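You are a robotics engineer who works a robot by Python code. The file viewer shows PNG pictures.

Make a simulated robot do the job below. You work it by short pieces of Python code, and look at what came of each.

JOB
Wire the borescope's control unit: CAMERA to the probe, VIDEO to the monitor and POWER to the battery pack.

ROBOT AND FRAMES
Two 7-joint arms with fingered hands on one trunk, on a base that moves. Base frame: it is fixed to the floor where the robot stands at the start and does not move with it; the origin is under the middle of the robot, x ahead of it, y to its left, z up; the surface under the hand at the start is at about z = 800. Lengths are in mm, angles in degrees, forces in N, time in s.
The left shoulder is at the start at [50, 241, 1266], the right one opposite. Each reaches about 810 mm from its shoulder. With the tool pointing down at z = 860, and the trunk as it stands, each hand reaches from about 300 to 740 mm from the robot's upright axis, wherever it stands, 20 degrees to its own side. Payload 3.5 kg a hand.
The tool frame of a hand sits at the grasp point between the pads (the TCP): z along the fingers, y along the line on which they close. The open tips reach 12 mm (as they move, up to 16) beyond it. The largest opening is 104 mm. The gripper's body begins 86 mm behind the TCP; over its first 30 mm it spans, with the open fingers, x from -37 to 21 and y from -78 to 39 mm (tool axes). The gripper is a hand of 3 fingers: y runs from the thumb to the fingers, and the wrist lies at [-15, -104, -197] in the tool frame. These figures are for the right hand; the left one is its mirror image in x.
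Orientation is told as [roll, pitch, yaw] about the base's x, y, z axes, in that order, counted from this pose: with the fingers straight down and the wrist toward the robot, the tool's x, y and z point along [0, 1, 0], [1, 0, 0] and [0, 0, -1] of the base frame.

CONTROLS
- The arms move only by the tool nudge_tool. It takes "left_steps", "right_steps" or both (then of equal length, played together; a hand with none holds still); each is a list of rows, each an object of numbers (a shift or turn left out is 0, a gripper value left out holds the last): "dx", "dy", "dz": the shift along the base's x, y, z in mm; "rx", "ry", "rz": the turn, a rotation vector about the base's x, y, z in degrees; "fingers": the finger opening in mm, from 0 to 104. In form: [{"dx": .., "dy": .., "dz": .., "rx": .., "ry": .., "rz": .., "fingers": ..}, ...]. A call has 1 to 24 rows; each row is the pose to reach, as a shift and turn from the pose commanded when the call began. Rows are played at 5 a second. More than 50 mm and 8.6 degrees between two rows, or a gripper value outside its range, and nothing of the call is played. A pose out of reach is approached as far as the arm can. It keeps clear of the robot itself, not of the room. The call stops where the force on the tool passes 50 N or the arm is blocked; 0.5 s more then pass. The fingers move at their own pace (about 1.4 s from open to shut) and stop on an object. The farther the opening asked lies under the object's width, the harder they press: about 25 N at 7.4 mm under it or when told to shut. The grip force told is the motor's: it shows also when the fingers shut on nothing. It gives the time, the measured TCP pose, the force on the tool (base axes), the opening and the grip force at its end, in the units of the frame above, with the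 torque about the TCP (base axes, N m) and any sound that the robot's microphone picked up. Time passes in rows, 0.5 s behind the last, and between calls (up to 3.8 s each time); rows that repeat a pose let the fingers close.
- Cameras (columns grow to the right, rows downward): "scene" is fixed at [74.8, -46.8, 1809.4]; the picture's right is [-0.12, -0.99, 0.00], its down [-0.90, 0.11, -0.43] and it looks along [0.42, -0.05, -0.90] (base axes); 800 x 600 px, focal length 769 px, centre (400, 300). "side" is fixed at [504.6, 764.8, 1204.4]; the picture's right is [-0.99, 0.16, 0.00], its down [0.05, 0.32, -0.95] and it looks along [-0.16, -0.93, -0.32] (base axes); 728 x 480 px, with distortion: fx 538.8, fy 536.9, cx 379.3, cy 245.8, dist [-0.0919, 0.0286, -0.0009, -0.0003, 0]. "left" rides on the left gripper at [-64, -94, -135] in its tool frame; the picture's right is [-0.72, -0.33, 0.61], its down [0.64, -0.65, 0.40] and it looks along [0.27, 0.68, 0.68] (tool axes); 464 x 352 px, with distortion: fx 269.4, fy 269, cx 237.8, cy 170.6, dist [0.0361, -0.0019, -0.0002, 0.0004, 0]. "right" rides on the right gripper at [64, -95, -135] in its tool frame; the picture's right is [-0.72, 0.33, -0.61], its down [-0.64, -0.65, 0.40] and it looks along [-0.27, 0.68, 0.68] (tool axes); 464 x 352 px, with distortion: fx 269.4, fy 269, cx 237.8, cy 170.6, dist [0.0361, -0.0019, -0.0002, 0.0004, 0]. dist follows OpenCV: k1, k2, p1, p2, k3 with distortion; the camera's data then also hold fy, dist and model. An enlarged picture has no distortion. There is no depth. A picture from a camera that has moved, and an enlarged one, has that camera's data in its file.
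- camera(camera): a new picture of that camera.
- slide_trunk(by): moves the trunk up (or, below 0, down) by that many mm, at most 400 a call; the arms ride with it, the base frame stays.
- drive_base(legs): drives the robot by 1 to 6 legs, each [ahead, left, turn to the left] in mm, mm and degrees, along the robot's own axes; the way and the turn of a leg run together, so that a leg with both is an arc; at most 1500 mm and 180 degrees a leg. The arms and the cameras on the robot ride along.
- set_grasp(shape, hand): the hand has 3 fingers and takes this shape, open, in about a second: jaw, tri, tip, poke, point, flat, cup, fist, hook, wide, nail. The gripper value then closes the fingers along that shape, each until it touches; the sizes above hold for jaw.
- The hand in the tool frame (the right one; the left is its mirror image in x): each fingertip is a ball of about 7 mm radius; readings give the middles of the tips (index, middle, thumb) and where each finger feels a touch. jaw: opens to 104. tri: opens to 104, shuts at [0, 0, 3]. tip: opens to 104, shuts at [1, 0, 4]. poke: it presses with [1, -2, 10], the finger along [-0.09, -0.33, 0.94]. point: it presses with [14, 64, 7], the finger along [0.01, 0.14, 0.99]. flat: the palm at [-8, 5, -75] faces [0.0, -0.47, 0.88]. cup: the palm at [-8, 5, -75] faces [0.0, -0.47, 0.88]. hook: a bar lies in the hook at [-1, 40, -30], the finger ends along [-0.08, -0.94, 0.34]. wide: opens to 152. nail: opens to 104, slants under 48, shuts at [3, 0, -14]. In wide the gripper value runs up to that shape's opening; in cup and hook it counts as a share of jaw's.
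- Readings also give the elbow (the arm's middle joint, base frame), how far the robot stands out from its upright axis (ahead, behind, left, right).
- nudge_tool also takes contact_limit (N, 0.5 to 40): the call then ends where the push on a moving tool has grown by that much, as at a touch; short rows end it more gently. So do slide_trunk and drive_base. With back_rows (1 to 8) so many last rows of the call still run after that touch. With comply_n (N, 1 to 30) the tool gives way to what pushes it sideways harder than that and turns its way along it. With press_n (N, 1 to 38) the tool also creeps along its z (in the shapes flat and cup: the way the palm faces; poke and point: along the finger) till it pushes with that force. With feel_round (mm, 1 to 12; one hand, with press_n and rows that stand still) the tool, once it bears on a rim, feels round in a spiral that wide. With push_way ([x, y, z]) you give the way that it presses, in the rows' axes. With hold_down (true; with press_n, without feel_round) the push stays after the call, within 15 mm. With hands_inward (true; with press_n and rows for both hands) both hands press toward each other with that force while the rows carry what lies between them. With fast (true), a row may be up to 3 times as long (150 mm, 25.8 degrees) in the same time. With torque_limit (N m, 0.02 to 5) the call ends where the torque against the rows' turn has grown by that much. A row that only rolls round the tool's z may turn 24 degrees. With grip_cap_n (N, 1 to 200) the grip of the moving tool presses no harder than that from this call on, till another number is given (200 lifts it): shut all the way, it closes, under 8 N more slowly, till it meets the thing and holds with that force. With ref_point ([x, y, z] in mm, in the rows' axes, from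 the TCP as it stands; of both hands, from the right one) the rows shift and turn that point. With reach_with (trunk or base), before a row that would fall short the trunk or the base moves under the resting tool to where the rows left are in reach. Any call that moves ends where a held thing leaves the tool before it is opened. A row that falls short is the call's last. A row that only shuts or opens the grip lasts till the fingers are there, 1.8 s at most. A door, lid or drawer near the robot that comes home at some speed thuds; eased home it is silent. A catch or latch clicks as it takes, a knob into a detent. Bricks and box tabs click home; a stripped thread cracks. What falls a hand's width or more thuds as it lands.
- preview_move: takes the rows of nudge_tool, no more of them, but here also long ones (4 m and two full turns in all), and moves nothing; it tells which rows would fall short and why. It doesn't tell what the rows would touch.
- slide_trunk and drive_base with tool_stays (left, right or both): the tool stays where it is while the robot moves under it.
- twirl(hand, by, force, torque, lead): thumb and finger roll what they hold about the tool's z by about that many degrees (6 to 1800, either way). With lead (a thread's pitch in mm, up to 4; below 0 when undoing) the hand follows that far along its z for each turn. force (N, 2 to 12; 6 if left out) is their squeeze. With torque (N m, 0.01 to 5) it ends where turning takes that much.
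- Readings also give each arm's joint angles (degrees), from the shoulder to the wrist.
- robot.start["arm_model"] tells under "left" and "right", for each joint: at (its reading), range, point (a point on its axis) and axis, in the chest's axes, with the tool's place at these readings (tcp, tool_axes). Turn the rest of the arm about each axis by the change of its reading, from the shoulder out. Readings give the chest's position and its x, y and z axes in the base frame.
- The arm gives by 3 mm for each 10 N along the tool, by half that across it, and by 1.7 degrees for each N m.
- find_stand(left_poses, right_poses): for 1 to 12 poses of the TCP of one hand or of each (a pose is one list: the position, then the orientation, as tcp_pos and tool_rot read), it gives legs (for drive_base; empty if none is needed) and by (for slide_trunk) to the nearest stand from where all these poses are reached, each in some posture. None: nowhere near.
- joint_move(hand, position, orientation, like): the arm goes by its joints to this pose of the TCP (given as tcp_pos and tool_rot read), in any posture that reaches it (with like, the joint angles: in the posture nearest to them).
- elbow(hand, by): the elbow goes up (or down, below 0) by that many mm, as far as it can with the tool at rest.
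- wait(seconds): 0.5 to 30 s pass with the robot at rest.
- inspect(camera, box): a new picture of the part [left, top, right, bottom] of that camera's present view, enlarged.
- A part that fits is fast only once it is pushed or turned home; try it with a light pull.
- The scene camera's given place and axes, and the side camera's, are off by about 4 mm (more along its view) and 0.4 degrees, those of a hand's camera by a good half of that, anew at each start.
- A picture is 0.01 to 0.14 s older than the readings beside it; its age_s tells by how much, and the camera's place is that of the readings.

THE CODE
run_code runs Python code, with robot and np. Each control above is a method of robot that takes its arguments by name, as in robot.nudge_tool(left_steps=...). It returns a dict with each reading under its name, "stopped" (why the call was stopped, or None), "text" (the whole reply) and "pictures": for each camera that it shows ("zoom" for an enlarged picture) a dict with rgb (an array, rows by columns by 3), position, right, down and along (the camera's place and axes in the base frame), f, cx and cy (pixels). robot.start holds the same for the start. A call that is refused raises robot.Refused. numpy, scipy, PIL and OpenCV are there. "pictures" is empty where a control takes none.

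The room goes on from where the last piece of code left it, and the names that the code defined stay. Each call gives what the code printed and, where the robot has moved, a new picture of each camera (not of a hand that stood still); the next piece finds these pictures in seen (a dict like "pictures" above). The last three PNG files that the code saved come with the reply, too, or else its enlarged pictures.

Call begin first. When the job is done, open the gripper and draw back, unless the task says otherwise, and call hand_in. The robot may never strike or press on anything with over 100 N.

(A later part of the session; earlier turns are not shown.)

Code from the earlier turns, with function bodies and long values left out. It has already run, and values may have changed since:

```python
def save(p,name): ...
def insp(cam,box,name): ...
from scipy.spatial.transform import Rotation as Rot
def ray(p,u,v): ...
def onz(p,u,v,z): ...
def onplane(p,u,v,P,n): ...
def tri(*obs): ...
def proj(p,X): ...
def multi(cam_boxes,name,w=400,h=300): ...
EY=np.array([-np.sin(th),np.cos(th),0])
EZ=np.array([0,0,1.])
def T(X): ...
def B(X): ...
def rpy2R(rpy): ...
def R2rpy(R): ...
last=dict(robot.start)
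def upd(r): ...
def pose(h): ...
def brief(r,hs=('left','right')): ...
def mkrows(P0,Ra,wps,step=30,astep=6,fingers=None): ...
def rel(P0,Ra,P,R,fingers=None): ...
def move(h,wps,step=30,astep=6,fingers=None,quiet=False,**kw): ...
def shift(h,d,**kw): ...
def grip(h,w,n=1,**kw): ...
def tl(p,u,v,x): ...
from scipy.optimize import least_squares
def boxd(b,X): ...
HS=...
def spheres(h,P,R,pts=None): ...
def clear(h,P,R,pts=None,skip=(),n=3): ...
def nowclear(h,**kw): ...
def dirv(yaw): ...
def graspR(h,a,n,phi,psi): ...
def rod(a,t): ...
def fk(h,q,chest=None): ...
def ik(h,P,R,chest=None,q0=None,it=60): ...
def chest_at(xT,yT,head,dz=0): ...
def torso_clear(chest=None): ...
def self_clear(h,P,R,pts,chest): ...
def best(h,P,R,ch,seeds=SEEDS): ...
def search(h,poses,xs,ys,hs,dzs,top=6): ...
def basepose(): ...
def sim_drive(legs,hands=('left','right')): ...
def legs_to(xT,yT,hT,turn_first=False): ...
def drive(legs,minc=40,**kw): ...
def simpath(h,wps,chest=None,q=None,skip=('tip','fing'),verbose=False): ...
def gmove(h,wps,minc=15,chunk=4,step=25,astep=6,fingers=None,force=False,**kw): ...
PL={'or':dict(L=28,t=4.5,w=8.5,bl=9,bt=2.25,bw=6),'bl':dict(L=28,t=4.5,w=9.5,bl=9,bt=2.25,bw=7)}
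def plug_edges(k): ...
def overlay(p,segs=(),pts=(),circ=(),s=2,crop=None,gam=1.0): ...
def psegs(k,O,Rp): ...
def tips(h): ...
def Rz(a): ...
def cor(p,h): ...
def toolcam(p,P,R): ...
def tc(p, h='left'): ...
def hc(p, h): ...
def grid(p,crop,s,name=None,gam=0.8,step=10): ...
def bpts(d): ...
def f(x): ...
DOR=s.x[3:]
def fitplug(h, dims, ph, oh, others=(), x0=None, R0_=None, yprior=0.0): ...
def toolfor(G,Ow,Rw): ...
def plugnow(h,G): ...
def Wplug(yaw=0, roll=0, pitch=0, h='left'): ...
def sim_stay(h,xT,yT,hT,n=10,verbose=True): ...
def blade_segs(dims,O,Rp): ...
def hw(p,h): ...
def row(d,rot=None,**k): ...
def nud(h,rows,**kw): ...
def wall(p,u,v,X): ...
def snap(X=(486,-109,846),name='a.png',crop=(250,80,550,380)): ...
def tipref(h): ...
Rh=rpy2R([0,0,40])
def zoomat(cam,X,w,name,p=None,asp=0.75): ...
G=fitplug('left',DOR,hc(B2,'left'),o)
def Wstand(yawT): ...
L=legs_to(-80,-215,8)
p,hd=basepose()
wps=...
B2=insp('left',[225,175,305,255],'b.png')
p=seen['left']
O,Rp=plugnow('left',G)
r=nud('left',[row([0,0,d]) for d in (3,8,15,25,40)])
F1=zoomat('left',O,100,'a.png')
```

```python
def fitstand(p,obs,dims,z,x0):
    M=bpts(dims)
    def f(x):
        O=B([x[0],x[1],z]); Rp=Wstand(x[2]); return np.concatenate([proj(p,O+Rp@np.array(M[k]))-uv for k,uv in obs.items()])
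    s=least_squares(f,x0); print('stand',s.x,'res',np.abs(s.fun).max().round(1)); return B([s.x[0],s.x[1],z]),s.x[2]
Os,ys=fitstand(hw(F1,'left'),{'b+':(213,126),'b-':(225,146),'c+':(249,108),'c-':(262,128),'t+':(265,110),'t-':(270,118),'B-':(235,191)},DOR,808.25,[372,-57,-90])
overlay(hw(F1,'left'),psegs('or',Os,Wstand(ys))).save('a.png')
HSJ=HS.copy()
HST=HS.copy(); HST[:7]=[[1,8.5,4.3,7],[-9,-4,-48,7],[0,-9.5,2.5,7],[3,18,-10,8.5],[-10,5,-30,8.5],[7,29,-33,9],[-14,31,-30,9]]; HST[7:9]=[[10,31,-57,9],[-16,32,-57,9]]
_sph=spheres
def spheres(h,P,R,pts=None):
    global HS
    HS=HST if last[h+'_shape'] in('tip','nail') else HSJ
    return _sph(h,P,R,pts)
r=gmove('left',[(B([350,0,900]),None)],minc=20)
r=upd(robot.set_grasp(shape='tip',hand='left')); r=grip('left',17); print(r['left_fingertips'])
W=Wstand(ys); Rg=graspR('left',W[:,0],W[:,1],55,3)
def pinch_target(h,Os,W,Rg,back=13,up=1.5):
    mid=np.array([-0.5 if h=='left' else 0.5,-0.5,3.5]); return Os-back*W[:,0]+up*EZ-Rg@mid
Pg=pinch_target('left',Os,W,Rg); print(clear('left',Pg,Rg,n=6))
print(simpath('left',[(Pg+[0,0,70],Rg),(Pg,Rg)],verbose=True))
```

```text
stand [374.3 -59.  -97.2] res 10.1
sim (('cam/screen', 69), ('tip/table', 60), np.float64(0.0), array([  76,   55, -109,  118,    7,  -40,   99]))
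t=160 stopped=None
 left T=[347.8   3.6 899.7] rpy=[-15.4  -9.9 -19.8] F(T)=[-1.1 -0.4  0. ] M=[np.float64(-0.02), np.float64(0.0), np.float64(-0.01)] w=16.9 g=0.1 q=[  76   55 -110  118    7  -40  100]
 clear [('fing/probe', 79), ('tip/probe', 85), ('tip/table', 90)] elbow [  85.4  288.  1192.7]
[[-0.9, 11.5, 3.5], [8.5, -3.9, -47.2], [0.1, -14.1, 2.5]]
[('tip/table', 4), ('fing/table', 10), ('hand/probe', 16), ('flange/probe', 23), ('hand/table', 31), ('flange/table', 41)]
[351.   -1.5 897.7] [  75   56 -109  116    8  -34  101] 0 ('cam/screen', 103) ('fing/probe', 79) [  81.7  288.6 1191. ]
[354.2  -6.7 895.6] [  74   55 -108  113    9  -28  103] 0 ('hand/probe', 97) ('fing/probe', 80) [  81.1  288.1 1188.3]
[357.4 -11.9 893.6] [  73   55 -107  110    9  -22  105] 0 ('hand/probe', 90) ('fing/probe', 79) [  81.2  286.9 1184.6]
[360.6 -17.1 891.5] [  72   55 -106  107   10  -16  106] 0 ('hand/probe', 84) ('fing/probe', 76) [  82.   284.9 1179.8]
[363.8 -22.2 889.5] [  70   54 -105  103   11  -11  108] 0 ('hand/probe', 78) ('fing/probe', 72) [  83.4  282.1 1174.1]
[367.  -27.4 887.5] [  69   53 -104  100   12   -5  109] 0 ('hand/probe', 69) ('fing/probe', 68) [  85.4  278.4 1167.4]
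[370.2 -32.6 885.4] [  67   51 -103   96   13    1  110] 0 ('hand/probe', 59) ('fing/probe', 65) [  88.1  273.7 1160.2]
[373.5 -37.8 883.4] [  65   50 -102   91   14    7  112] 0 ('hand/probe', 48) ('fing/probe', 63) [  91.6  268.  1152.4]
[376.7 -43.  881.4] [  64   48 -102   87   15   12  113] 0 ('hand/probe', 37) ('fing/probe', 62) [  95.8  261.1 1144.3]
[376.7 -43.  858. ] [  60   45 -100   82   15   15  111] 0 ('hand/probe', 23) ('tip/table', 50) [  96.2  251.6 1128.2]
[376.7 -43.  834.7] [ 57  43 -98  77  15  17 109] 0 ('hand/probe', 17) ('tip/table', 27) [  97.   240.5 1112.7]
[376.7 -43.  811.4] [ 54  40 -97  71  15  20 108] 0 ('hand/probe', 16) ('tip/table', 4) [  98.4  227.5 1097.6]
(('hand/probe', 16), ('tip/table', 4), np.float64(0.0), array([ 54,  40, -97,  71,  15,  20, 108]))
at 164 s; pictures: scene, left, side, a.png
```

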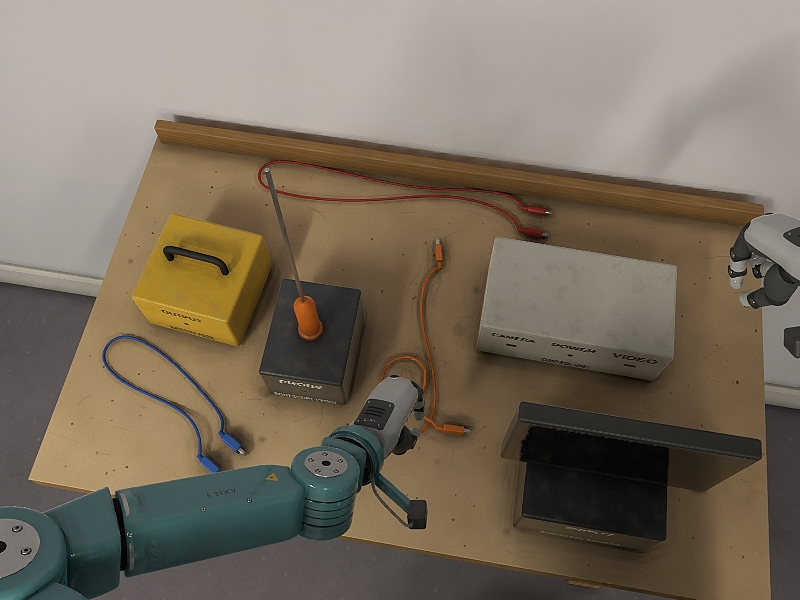

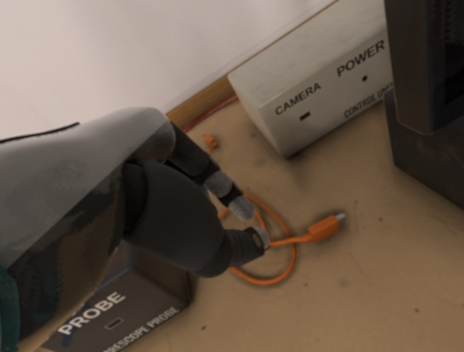

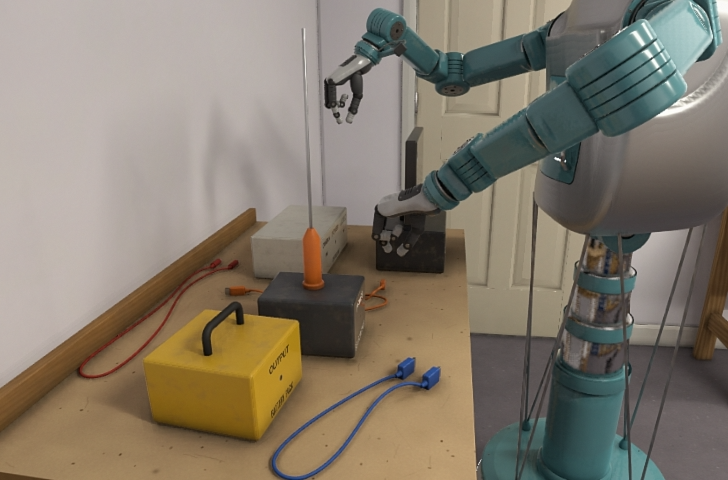

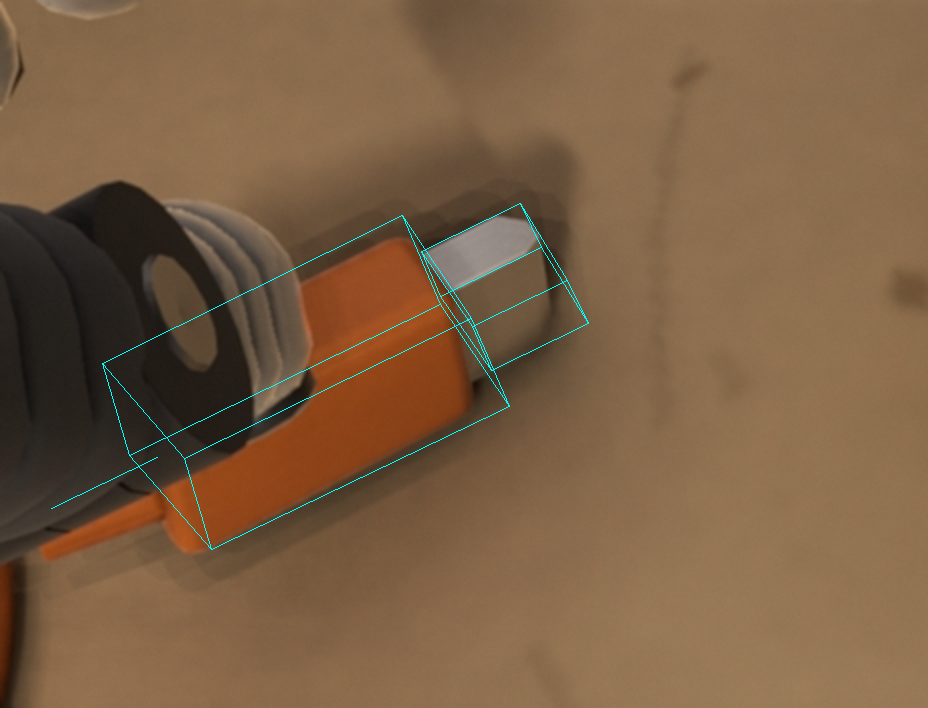

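```python
F1=zoomat('left',Os+15*EY,80,'a.png'); F2=zoomat('scene',Os+15*EY,50,'b.png'); F3=zoomat('side',Os+15*EY,40,'c.png')
sg=psegs('or',Os,Wstand(ys))
overlay(hw(F1,'left'),sg).save('a.png'); overlay(F2,sg,s=1).save('b.png'); overlay(F3,sg,s=1).save('c.png')
```

```text
at 164 s; pictures: a.png, b.png, c.png
```

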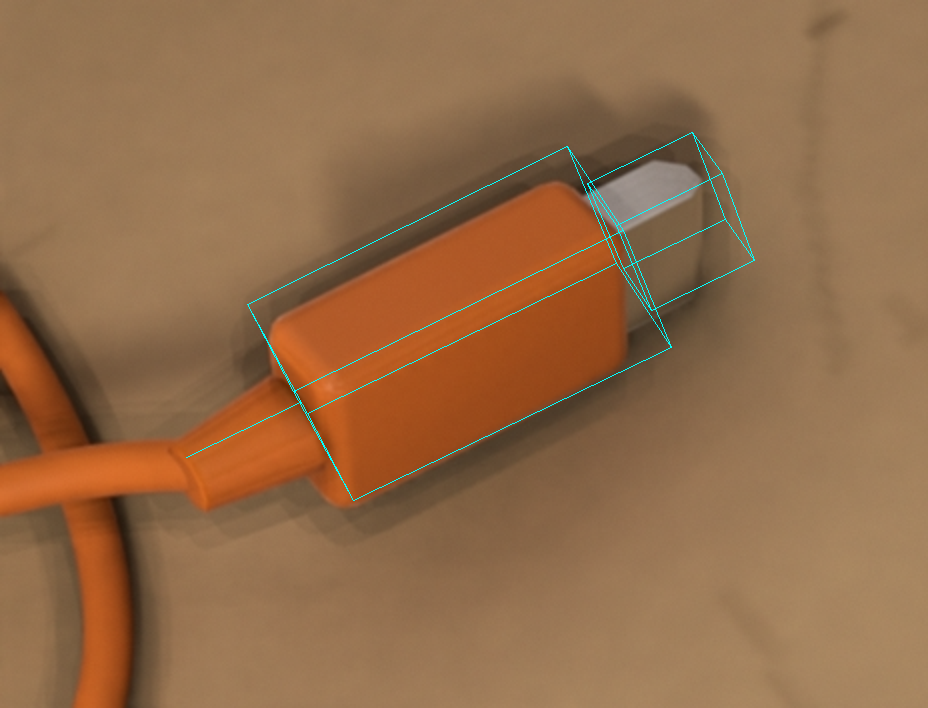

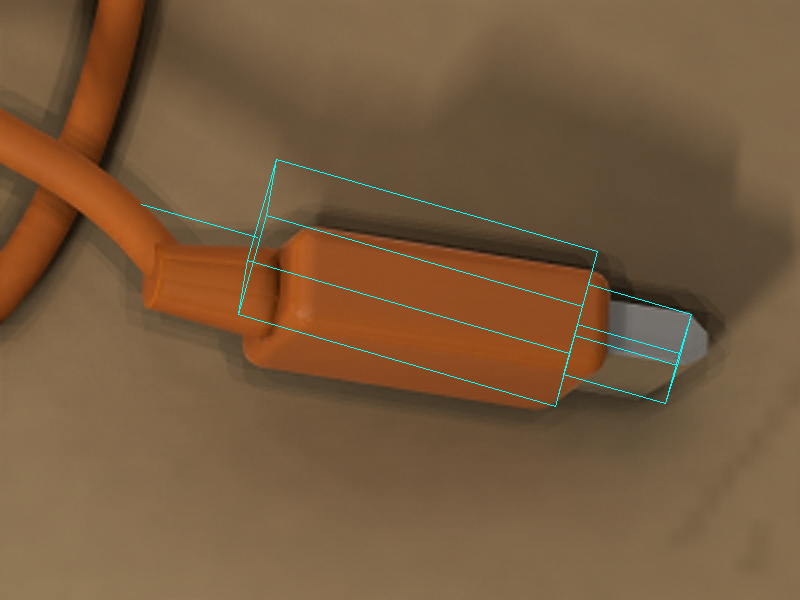

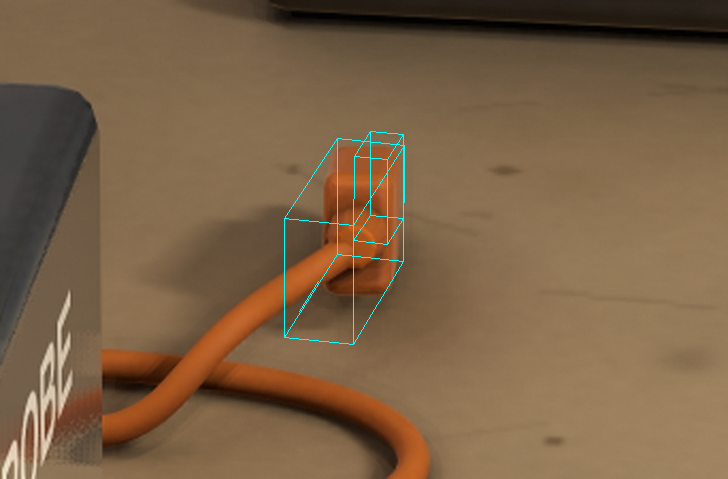

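```python
def fitfree(obsl,dims,k,x0,onfloor=800.):
    d=PL[k]; M=bpts(dims); M['rel']=(-d['L']-10.5,0,0)
    hull=np.array([M[n] for n in('T+','T-','C+','C-')]+[(x,t,-d['w']) for x in(-0.7,-d['L']+0.7) for t in(-3,3)])
    def dec(x): return B(x[:3]),Wstand(x[3])@Rot.from_euler('yx',x[4:6],degrees=True).as_matrix()
    def f(x):
        O,Rp=dec(x); e=[]
        for i,(p,o) in enumerate(obsl):
            sc=p['f']/np.linalg.norm(p['position']-O); sh=x[6+2*(i-1):8+2*(i-1)] if i else 0
            e+=[((proj(p,O+Rp@np.array(M[n]))-uv)/sc+sh)*5 for n,uv in o.items()]
            if i: e.append(sh*0.3)
        if onfloor: e.append([5*((O+hull@Rp.T)[:,2].min()-onfloor)])
        return np.concatenate(e)
    s=least_squares(f,list(x0)+[0,0]*(len(obsl)-1)); print('fit',s.x,'res mm',(np.abs(s.fun).max()/5).round(2)); return dec(s.x)
half=lambda d:{k:(v[0]/2,v[1]/2) for k,v in d.items()}
oL=half({'c+':(653,161),'t+':(690,166),'t-':(702,183),'c-':(683,203),'T-':(700,275),'rel':(190,480)})
oS={'c+':(690,313),'c-':(683,361),'t+':(708,333),'t-':(706,352),'C-':(650,394),'rel':(153,277)}
Os,W=fitfree([(hw(F1,'left'),oL),(F2,oS)],DOR,'or',[372,-58,808,-90,15,0])
sg=psegs('or',Os,W); overlay(hw(F1,'left'),sg).save('a.png'); overlay(F2,sg,s=1).save('b.png'); overlay(F3,sg,s=1).save('c.png')
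```

```text
fit [374.  -56.9 807.7 -85.2  14.9   0.9   3.3   0.9] res mm 0.76
at 164 s; pictures: a.png, b.png, c.png
```

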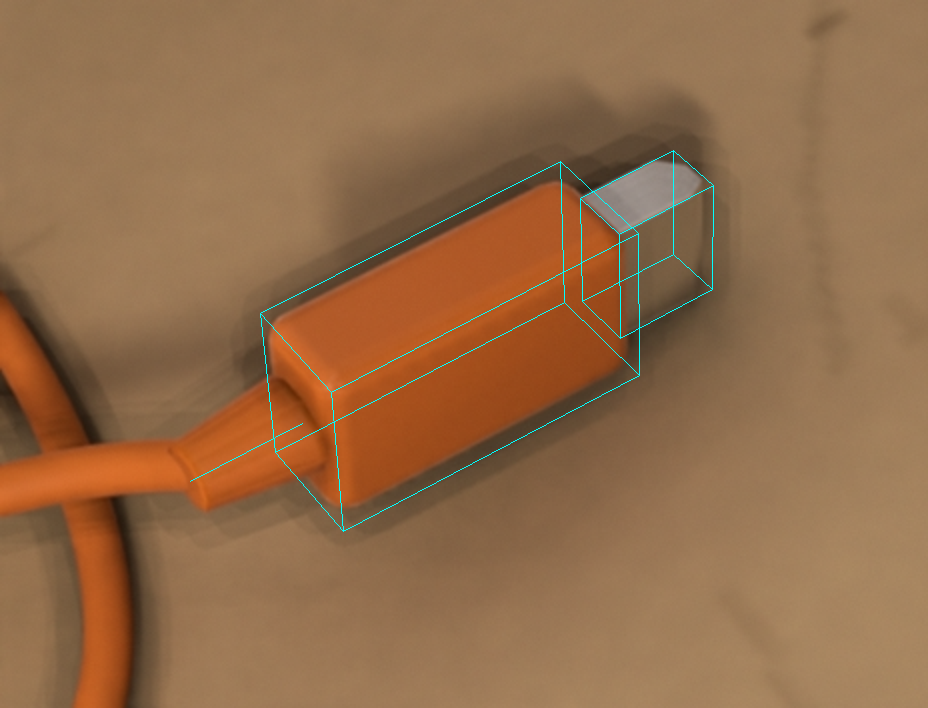

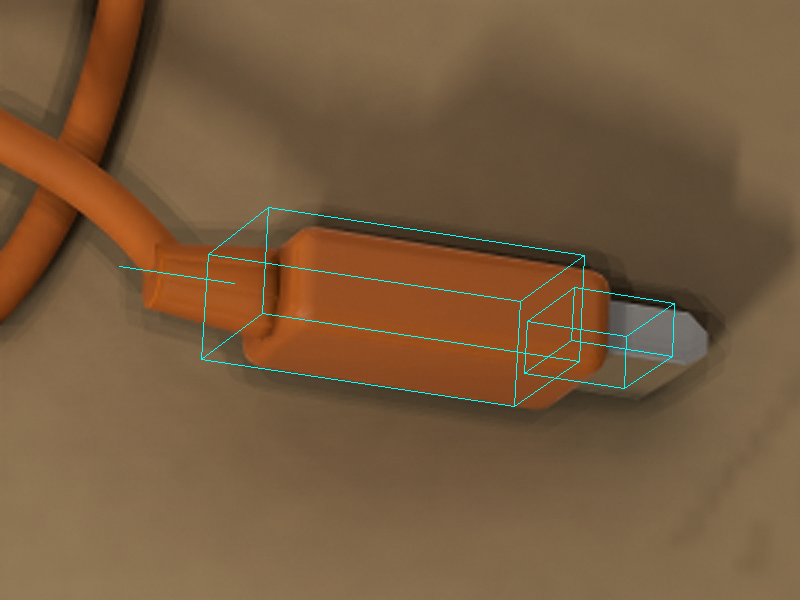

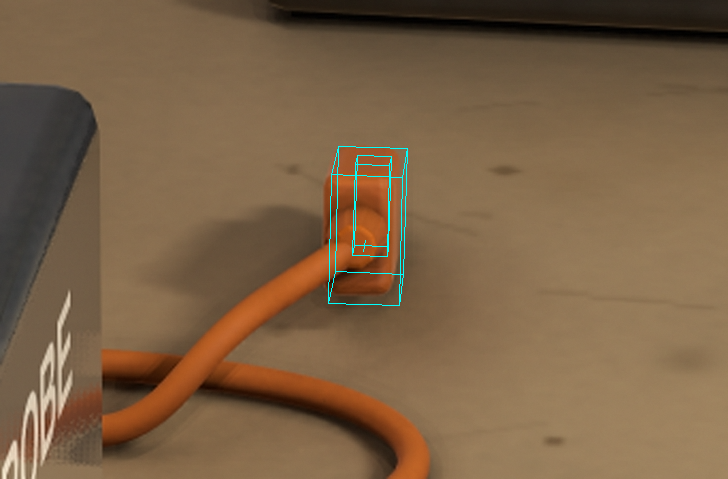

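```python
Rg=graspR('left',W[:,0],W[:,1],58,3); Pg=pinch_target('left',Os,W,Rg,back=13,up=0); print(clear('left',Pg,Rg,n=6))
r=gmove('left',[(Pg+[0,0,60],Rg),(Pg+[0,0,22],Rg)],minc=12,fingers=18)
F1=insp('left',[215,180,315,280],'a.png'); overlay(hw(F1,'left'),psegs('or',Os,W),circ=tips('left')).save('a.png')
F3=zoomat('side',Os+15*EY+[0,0,10],50,'c.png'); overlay(F3,psegs('or',Os,W),circ=tips('left'),s=1).save('c.png')
```

```text
[('tip/table', 5), ('fing/table', 16), ('hand/probe', 53), ('hand/table', 55), ('fing/probe', 58), ('flange/probe', 63)]
sim (('hand/probe', 57), ('tip/table', 27), np.float64(0.0), array([ 50,  47, -89,  95,  -7, -14, 123]))
t=166 stopped=None
 left T=[373.4 -42.3 835.6] rpy=[-43.   -2.7  -9.9] F(T)=[0.9 0.4 0.8] M=[np.float64(0.06), np.float64(-0.02), np.float64(0.05)] w=17.3 g=0.0 q=[ 50  47 -88  95  -3 -14 120]
 clear [('tip/table', 26), ('fing/table', 37), ('hand/probe', 57)] elbow [  68.7  255.6 1105.3]
at 166 s; pictures: scene, left, side, a.png, c.png
```

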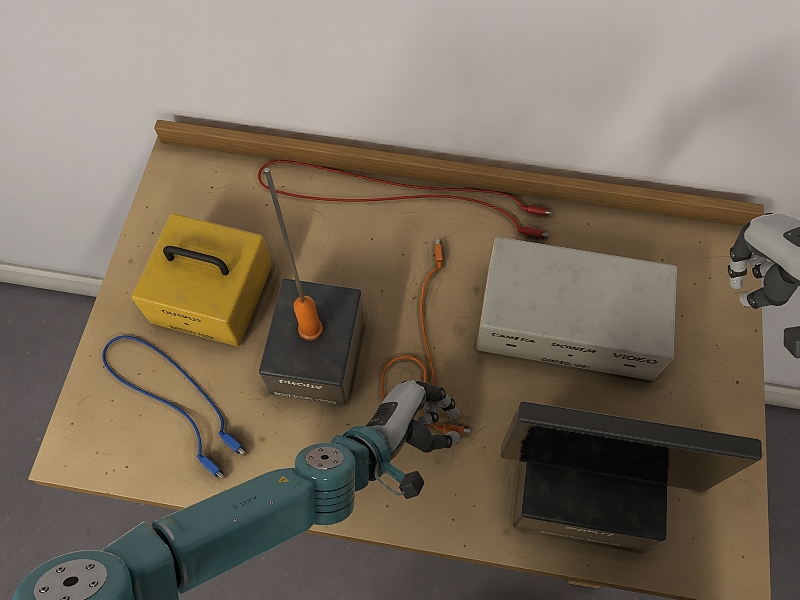

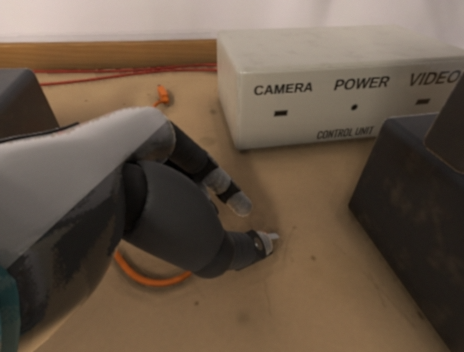

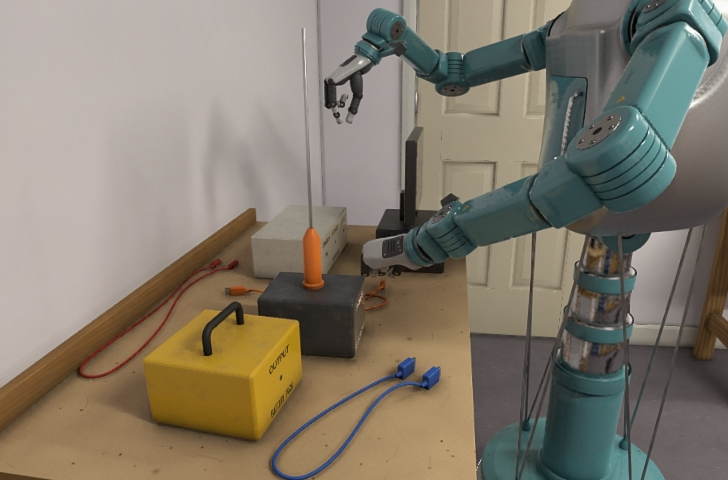

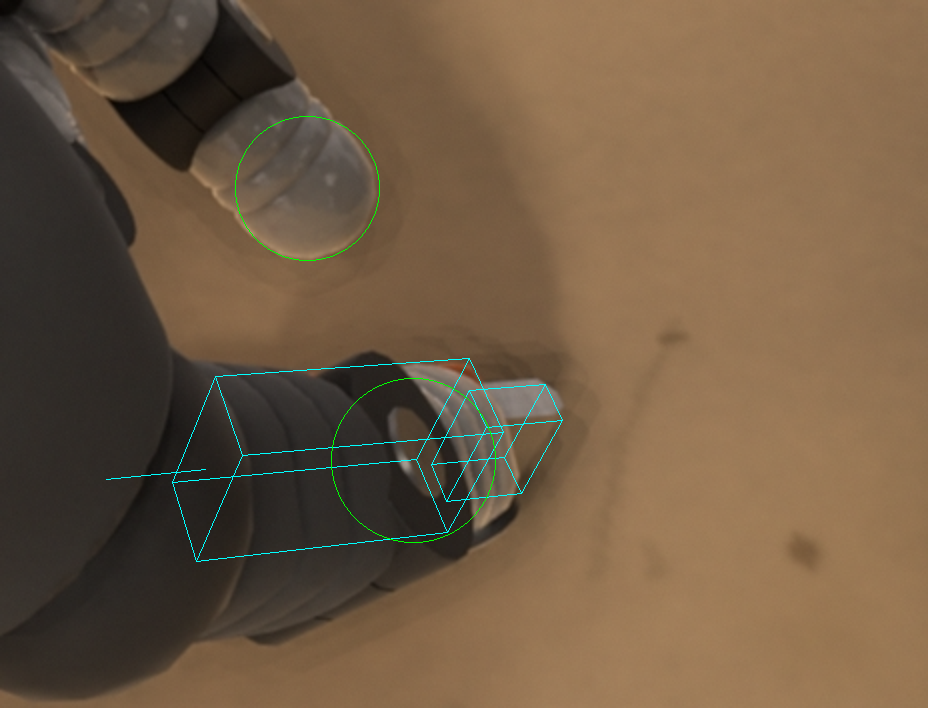

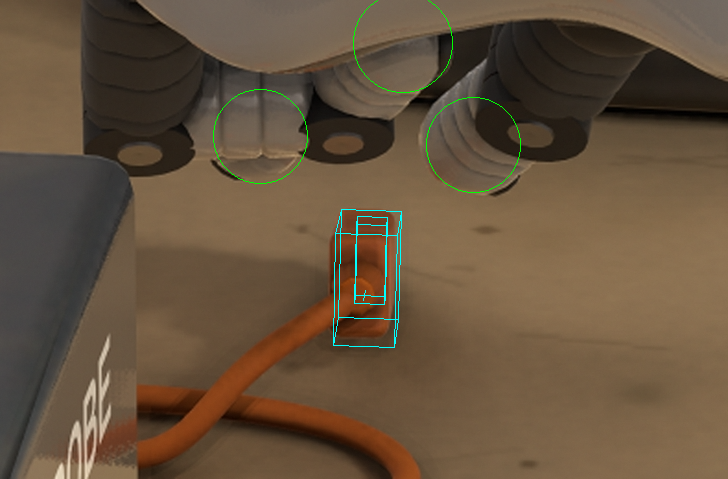

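```python
P,R=pose('left'); d=T(Pg-P); print(d)
r=nud('left',[row([d[0]+0.4,d[1],d[2]*s]) for s in np.linspace(0.15,1,10)],contact_limit=2)
F1=insp('left',[215,170,315,270],'a.png'); overlay(hw(F1,'left'),psegs('or',Os,W),circ=tips('left')).save('a.png')
F2=zoomat('scene',Os+15*EY,70,'b.png')
```

```text
[ -0.5   0.7 -22.3]
t=168 stopped=None
 left T=[375.7 -42.3 813.2] rpy=[-43.   -2.7  -9.9] F(T)=[-0.5 -0.1  0.6] M=[np.float64(0.0), np.float64(0.01), np.float64(-0.01)] w=17.3 g=0.0 q=[ 46  44 -85  90  -6 -11 119]
at 168 s; pictures: scene, left, side, a.png, b.png
```

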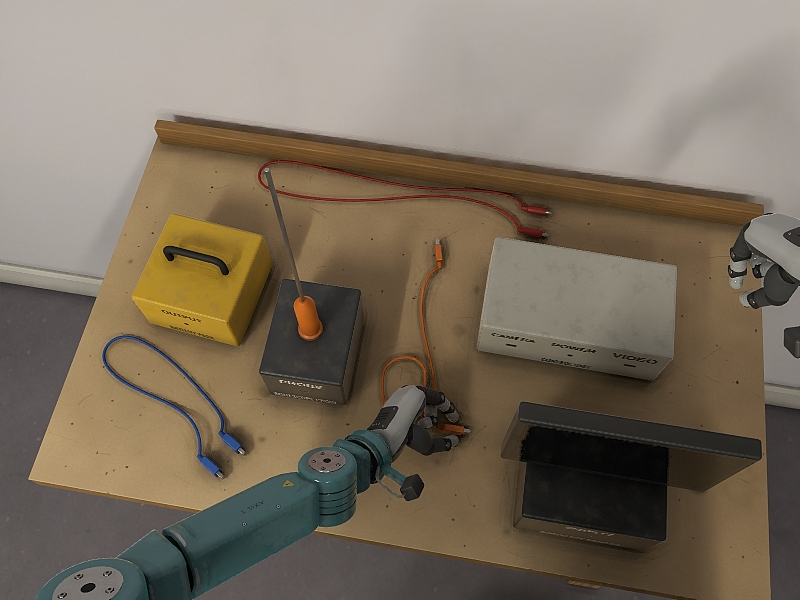

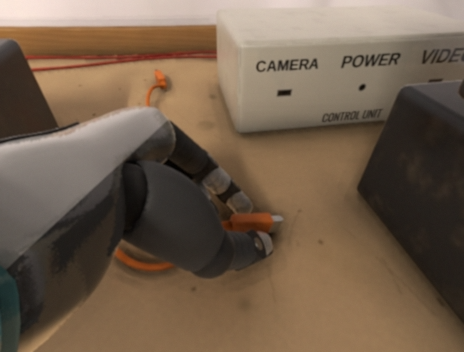

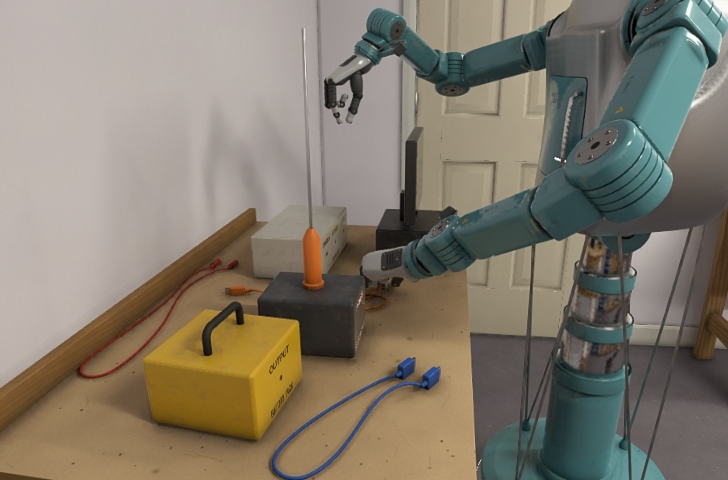

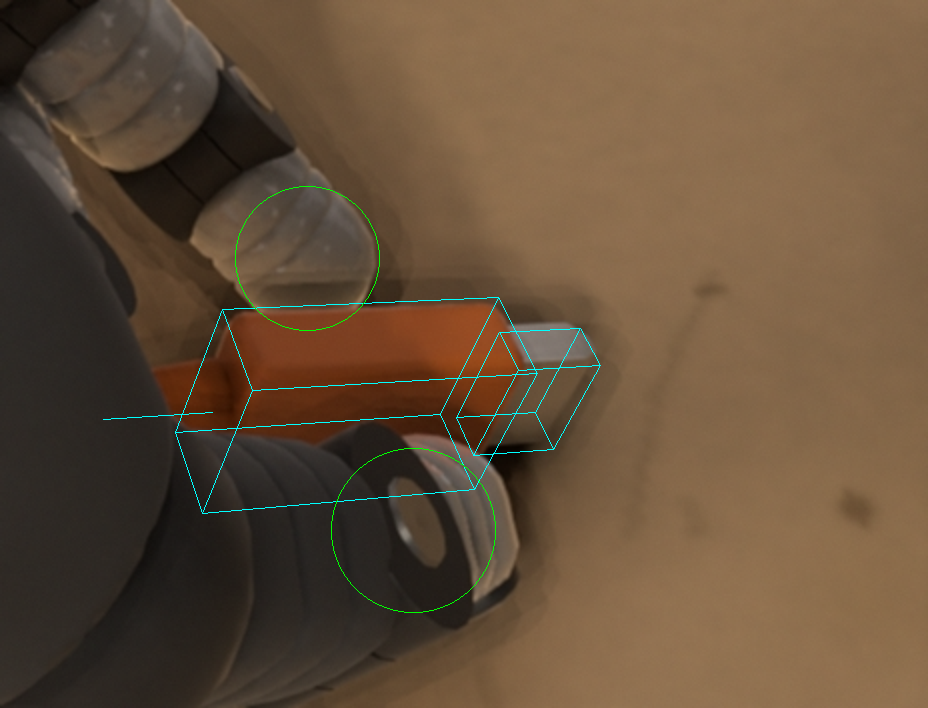

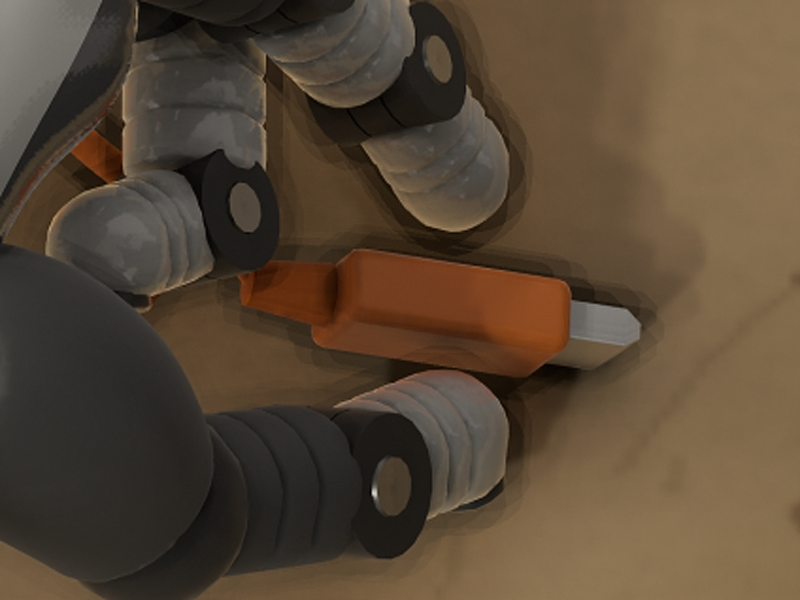

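```python
r=nud('left',[row([0,0,0],fingers=0)]*3,grip_cap_n=6)
r=nud('left',[row([0,0,0],fingers=0)]*2+[row([0,0,d]) for d in(3,8,16,30,45,60)],grip_cap_n=15)
print(r['left_fingertips'])
B2=insp('left',[225,175,305,255],'b.png'); grid(B2,[150,110,330,290],5,'a.png',gam=0.6)
F2=zoomat('scene',pose('left')[0],60,'b.png')
```

```text
t=170 stopped=None
 left T=[375.7 -42.1 813.1] rpy=[-43.   -2.7  -9.9] F(T)=[-0.5 -1.1 -0.1] M=[np.float64(0.0), np.float64(0.03), np.float64(0.0)] w=5.7 g=6.2 q=[ 46  44 -85  90  -6 -12 119]
   left_mean force [ 0.  -0.  -0.2]
   left_touch [[-0.7, 5.1, 3.5], None, [0.4, -2.8, 2.6]]
t=172 stopped=None
 left T=[374.1 -43.4 873.2] rpy=[-42.9  -2.6  -9.8] F(T)=[ 1.   0.4 -1.1] M=[np.float64(-0.02), np.float64(-0.01), np.float64(0.01)] w=5.2 g=15.4 q=[ 58  50 -93 102   2 -18 120]
   left_touch [[-0.9, 4.4, 3.3], None, [0.5, -4.2, 3.3]]
[[-0.9, 8.5, 4.2], [8.4, -2.4, -59.2], [0.1, -9.0, 3.9]]
at 172 s; pictures: scene, left, side, a.png, b.png
```

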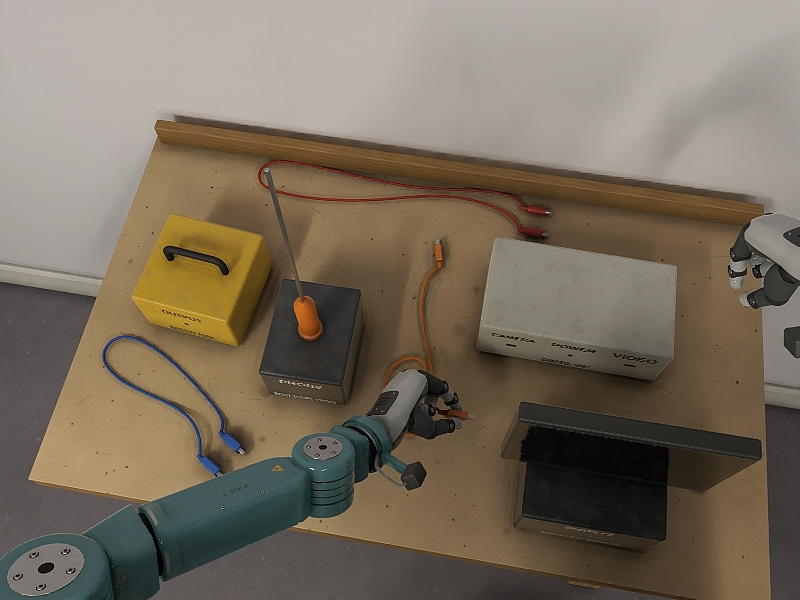

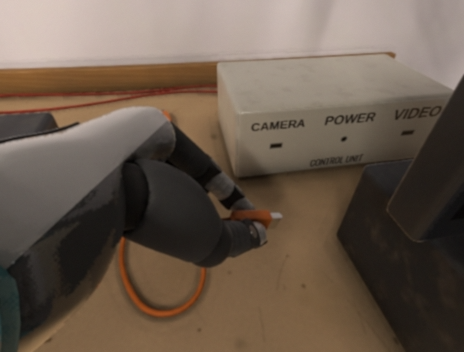

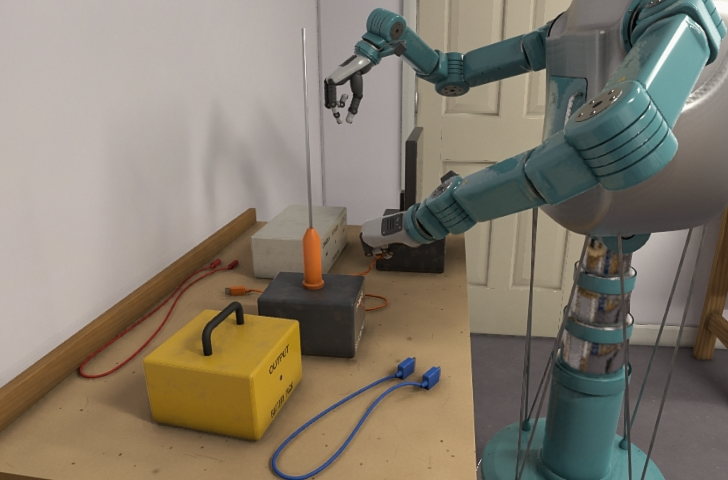

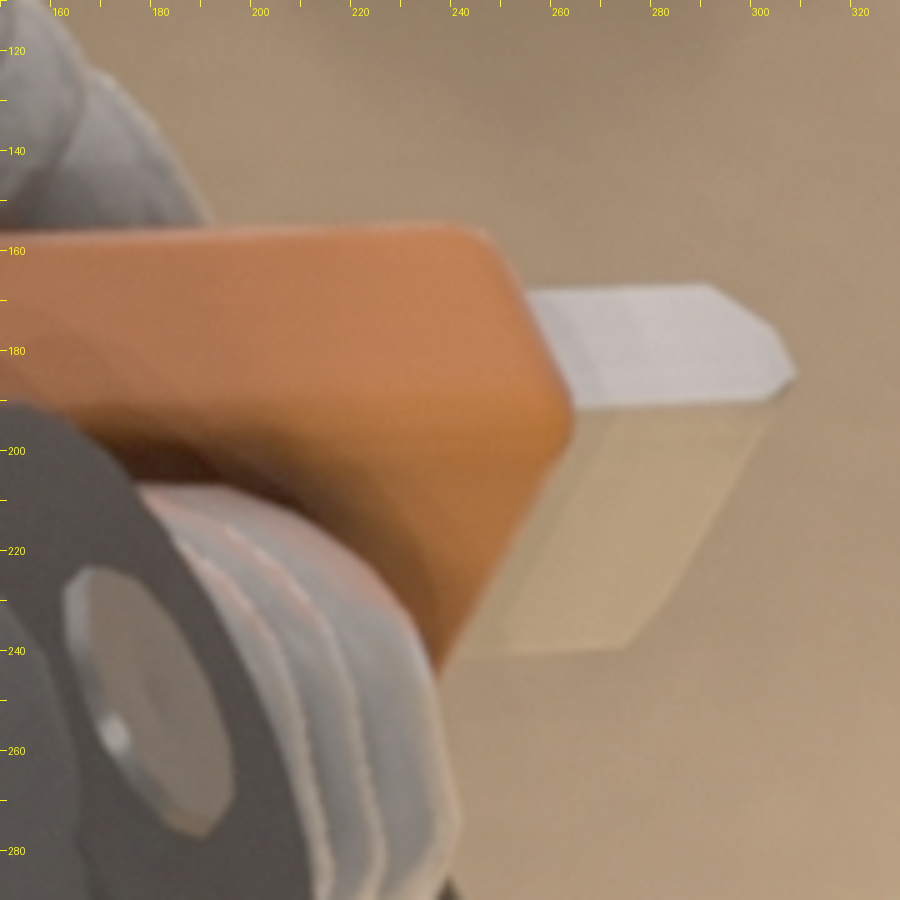

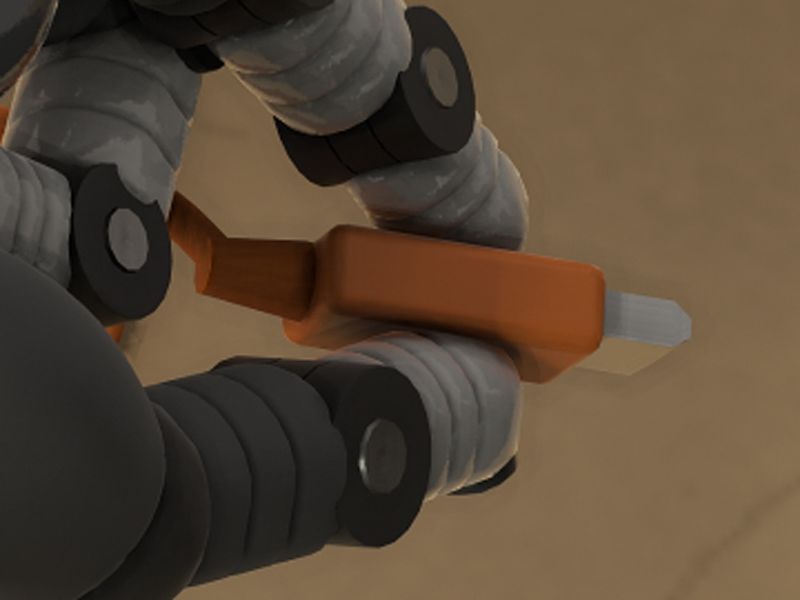

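```python
def fitplug(h,dims,ph,oh,others=(),phi=0,L=27.5,yprior=0.0):
    M=bpts(dims); M['rel']=(-L-10.5,0,0); sx=-1 if h=='left' else 1
    Rb=Rot.from_euler('y',phi*(-sx),degrees=True).as_matrix()@np.array([[sx,0,0],[0,1,0],[0,0,sx*1.]]).T
    def dec(x): return x[:3],Rot.from_rotvec(x[3:6],degrees=True).as_matrix()@Rb
    def f(x):
        O,Rp=dec(x); e=[proj(ph,O+Rp@np.array(M[k]))-uv for k,uv in oh.items()]
        for i,(p,o) in enumerate(others):
            sc=p['f']/np.linalg.norm(p['position'])
            e+=[((proj(p,O+Rp@np.array(M[k]))-uv)/sc+x[6+2*i:8+2*i])*5 for k,uv in o.items()]; e.append(x[6+2*i:8+2*i]*0.3)
        e.append([((np.array([0,yprior,3.5])-O)@Rp[:,1])*2.0])
        return np.concatenate(e)
    s=least_squares(f,list(np.array([0,0,3.5])+13*Rb[:,0])+[0,0,0]+[0,0]*len(others)); O,Rp=dec(s.x)
    print('O',O,'shifts',s.x[6:],'res',np.abs(s.fun).max().round(1),'a',Rp[:,0]*100,'n',Rp[:,1]*100,'phi %.1f'%np.degrees(np.arctan2(Rp[2,0],sx*Rp[0,0])),'pinch in plug',Rp.T@(np.array([0,0,3.5])-O))
    return O,Rp
P,R=pose('left')
G=fitplug('left',DOR,hc(B2,'left'),{'c+':(292,167),'c-':(303,190),'t+':(305,176),'t-':(309,185),'C-':(274.5,239.5),'T-':(283,229)},[(toolcam(F2,P,R),{'c+':(674,300),'c-':(670,346),'t+':(691,318),'t-':(689,336),'C-':(628,375),'rel':(204,264)})],phi=58)
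HST[1]=[-8.4,-2.4,-59,7]; HST[4]=[-10,-2,-40,8.5]; HST[6]=[-13,22,-32,9]
for yaw in (0,-5): print(clear('left',*toolfor(G,B([492,-108,844]),Wplug(yaw,0)),n=7))
wps=[toolfor(G,B([420,-40,900]),Wplug(-55,50)),toolfor(G,B([450,-70,890]),Wplug(-25,15)),toolfor(G,B([466,-106,865]),Wplug(-1,0))]
print(simpath('left',wps+[toolfor(G,B([492,-108,844]),Wplug(-1,0))],verbose=True))
print(best('right',B([530,-140,902]),Rh,(np.array(last['chest position']),np.array(last['chest axes']).T)))
```

```text
O [-7.7 -0.4 14.3] shifts [1.7 0.2] res 0.7 a [-52.   -4.4  85.3] n [-1.9 99.9  4. ] phi 58.7 pinch in plug [-13.3  -0.2  -0.9]
[('tip/cu', 3), ('fing/table', 6), ('hand/screen', 10), ('fing/cu', 14), ('flange/screen', 14), ('hand/table', 25), ('wrist/screen', 25)]
[('tip/cu', 3), ('fing/table', 6), ('fing/cu', 13), ('hand/screen', 22), ('hand/table', 25), ('flange/screen', 28), ('tip/table', 30)]
[377.2 -42.  875.5] [ 59  50 -94 102   6 -19 121] 0 ('hand/probe', 70) ('fing/probe', 63) [  78.7  267.8 1135.2]
[380.2 -40.6 877.8] [ 60  50 -94 102   9 -20 123] 0 ('hand/probe', 67) ('fing/probe', 59) [  80.9  267.9 1137.9]
[383.3 -39.2 880.1] [ 61  50 -95 102  13 -20 125] 0 ('hand/probe', 64) ('fing/probe', 54) [  83.1  267.9 1140.5]
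[386.4 -37.8 882.4] [ 62  50 -95 102  16 -21 127] 0 ('hand/probe', 61) ('fing/probe', 50) [  85.3  267.9 1143.1]
[389.5 -36.4 884.7] [ 63  50 -96 102  20 -21 128] 0 ('hand/probe', 58) ('fing/probe', 47) [  87.5  267.9 1145.8]
[392.5 -35.  887.1] [ 64  50 -96 101  24 -22 130] 0 ('hand/probe', 55) ('fing/probe', 43) [  89.6  267.8 1148.4]
[395.6 -33.6 889.4] [ 64  50 -97 101  28 -22 132] 0 ('hand/probe', 53) ('fing/probe', 40) [  91.8  267.7 1151.1]
[398.7 -32.2 891.7] [ 65  50 -97 101  31 -23 133] 0 ('hand/probe', 51) ('fing/probe', 37) [  93.9  267.5 1153.7]
[401.7 -30.7 894. ] [ 66  49 -97 100  35 -23 135] 0 ('hand/probe', 49) ('fing/probe', 35) [  96.   267.3 1156.3]
[404.8 -29.3 896.3] [ 67  49 -98 100  39 -24 136] 0 ('hand/probe', 47) ('fing/probe', 33) [  98.   267.  1158.8]
[407.9 -27.9 898.6] [ 68  49 -98  99  43 -24 137] 0 ('hand/probe', 45) ('fing/probe', 32) [ 100.   266.7 1161.3]
[410.9 -26.5 900.9] [ 69  49 -98  99  47 -25 138] 0 ('hand/probe', 44) ('fing/probe', 30) [ 102.   266.4 1163.6]
[413.4 -30.1 899.9] [ 68  48 -97  98  49 -25 141] 0 ('hand/probe', 43) ('fing/probe', 33) [ 103.3  263.9 1159.9]
[415.9 -33.7 898.8] [ 67  48 -96  98  50 -25 144] 0 ('hand/probe', 43) ('fing/probe', 37) [ 104.3  261.3 1155.9]
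[418.3 -37.3 897.8] [ 66  47 -95  97  51 -26 147] 0 ('hand/probe', 43) ('fing/probe', 42) [ 105.2  258.6 1151.9]
[420.8 -40.9 896.8] [ 65  46 -94  97  52 -26 150] 0 ('hand/probe', 44) ('fing/probe', 44) [ 106.1  255.9 1147.7]
[423.3 -44.5 895.7] [ 64  45 -92  96  53 -26 153] 0 ('hand/probe', 46) ('fing/probe', 46) [ 106.9  253.  1143.5]
[425.7 -48.1 894.7] [ 63  45 -91  96  54 -27 156] 0 ('hand/probe', 48) ('fing/probe', 50) [ 107.6  250.1 1139.2]
[428.2 -51.7 893.7] [ 62  44 -90  95  55 -27 159] 0 ('hand/probe', 51) ('tip/cu', 51) [ 108.3  247.  1134.9]
[430.7 -55.2 892.6] [ 61  43 -89  94  56 -27 162] 0 ('hand/probe', 55) ('tip/cu', 48) [ 108.9  243.8 1130.6]
[433.1 -58.8 891.6] [ 60  42 -88  94  57 -28 165] 0 ('hand/probe', 59) ('tip/cu', 46) [ 109.5  240.6 1126.2]
[435.6 -62.4 890.6] [ 59  42 -86  93  57 -28 169] 0 ('hand/probe', 64) ('tip/cu', 44) [ 110.   237.1 1121.7]
[438.  -69.5 886.4] [ 48  39 -73  93  52 -33 169] 0 ('hand/screen', 69) ('tip/cu', 41) [  91.8  224.1 1086.9]
[440.3 -76.6 882.1] [ 40  35 -62  93  46 -37 170] 0 ('hand/screen', 58) ('tip/cu', 39) [  74.7  205.1 1055.8]
[442.7 -83.6 877.9] [ 32  30 -52  93  41 -41 170] 0 ('hand/screen', 46) ('tip/cu', 37) [  59.   181.5 1029.4]
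[445.1 -90.7 873.7] [ 27  24 -45  92  37 -43 169] 0 ('hand/screen', 35) ('tip/cu', 34) [  44.8  154.6 1007.9]
[447.4 -97.8 869.5] [ 22  19 -38  92  32 -45 169] 0 ('hand/screen', 23) ('tip/cu', 32) [ 32.4 125.7 991.4]
[ 449.8 -104.8  865.3] [ 18  13 -33  91  27 -45 169] 0 ('hand/screen', 10) ('fing/table', 27) [ 21.7  95.6 979.5]
[ 462.8 -105.8  854.8] [ 21  11 -34  86  29 -43 167] 0 ('hand/screen', 10) ('tip/cu', 16) [ 33.7  90.9 982.3]
[ 475.8 -106.8  844.3] [ 23  10 -34  80  31 -40 165] 0 ('hand/screen', 12) ('tip/cu', 3) [ 46.3  86.  986. ]
(('hand/screen', 10), ('tip/cu', 3), np.float64(0.2), array([ 23,  10, -34,  80,  31, -40, 165]))
(23, array([ 76,   9, -87,  50,  81, -41, -10]), ('fore/screen', 23), 120)
at 172 s; pictures: none, as the robot has not moved
```

```python
wps=[toolfor(G,B([415,-40,895]),Wplug(-58,50)),toolfor(G,B([445,-68,885]),Wplug(-28,12)),toolfor(G,B([462,-100,865]),Wplug(-6,0))]
P,R=pose('left'); print(robot.preview_move(left_steps=[rel(P,R,*w) for w in wps+[toolfor(G,B([492,-108,844]),Wplug(-2,0))]])['text'])
r=gmove('left',wps,minc=15,chunk=3)
```

```text
every row is in reach
left fingertips at the last pose, as now bent (base frame): [[429.0, -240.0, 835.0], [381.0, -199.0, 849.0], [428.0, -241.0, 853.0]]
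sim (('hand/screen', 28), ('fing/table', 27), np.float64(0.4), array([ 24,  21, -42,  90,  37, -41, 170]))
t=181 stopped=None
 left T=[446.6 -96.8 865.2] rpy=[ 15.3  87.4 141.5] F(T)=[0.8 0.5 0.1] M=[np.float64(-0.02), np.float64(0.01), np.float64(-0.04)] w=4.6 g=15.5 q=[ 26  23 -46  90  36 -39 173]
 clear [('hand/screen', 28), ('fing/table', 28), ('tip/cu', 32)] elbow [  43.8  149.5 1004.6]
at 181 s; pictures: scene, left, side
```

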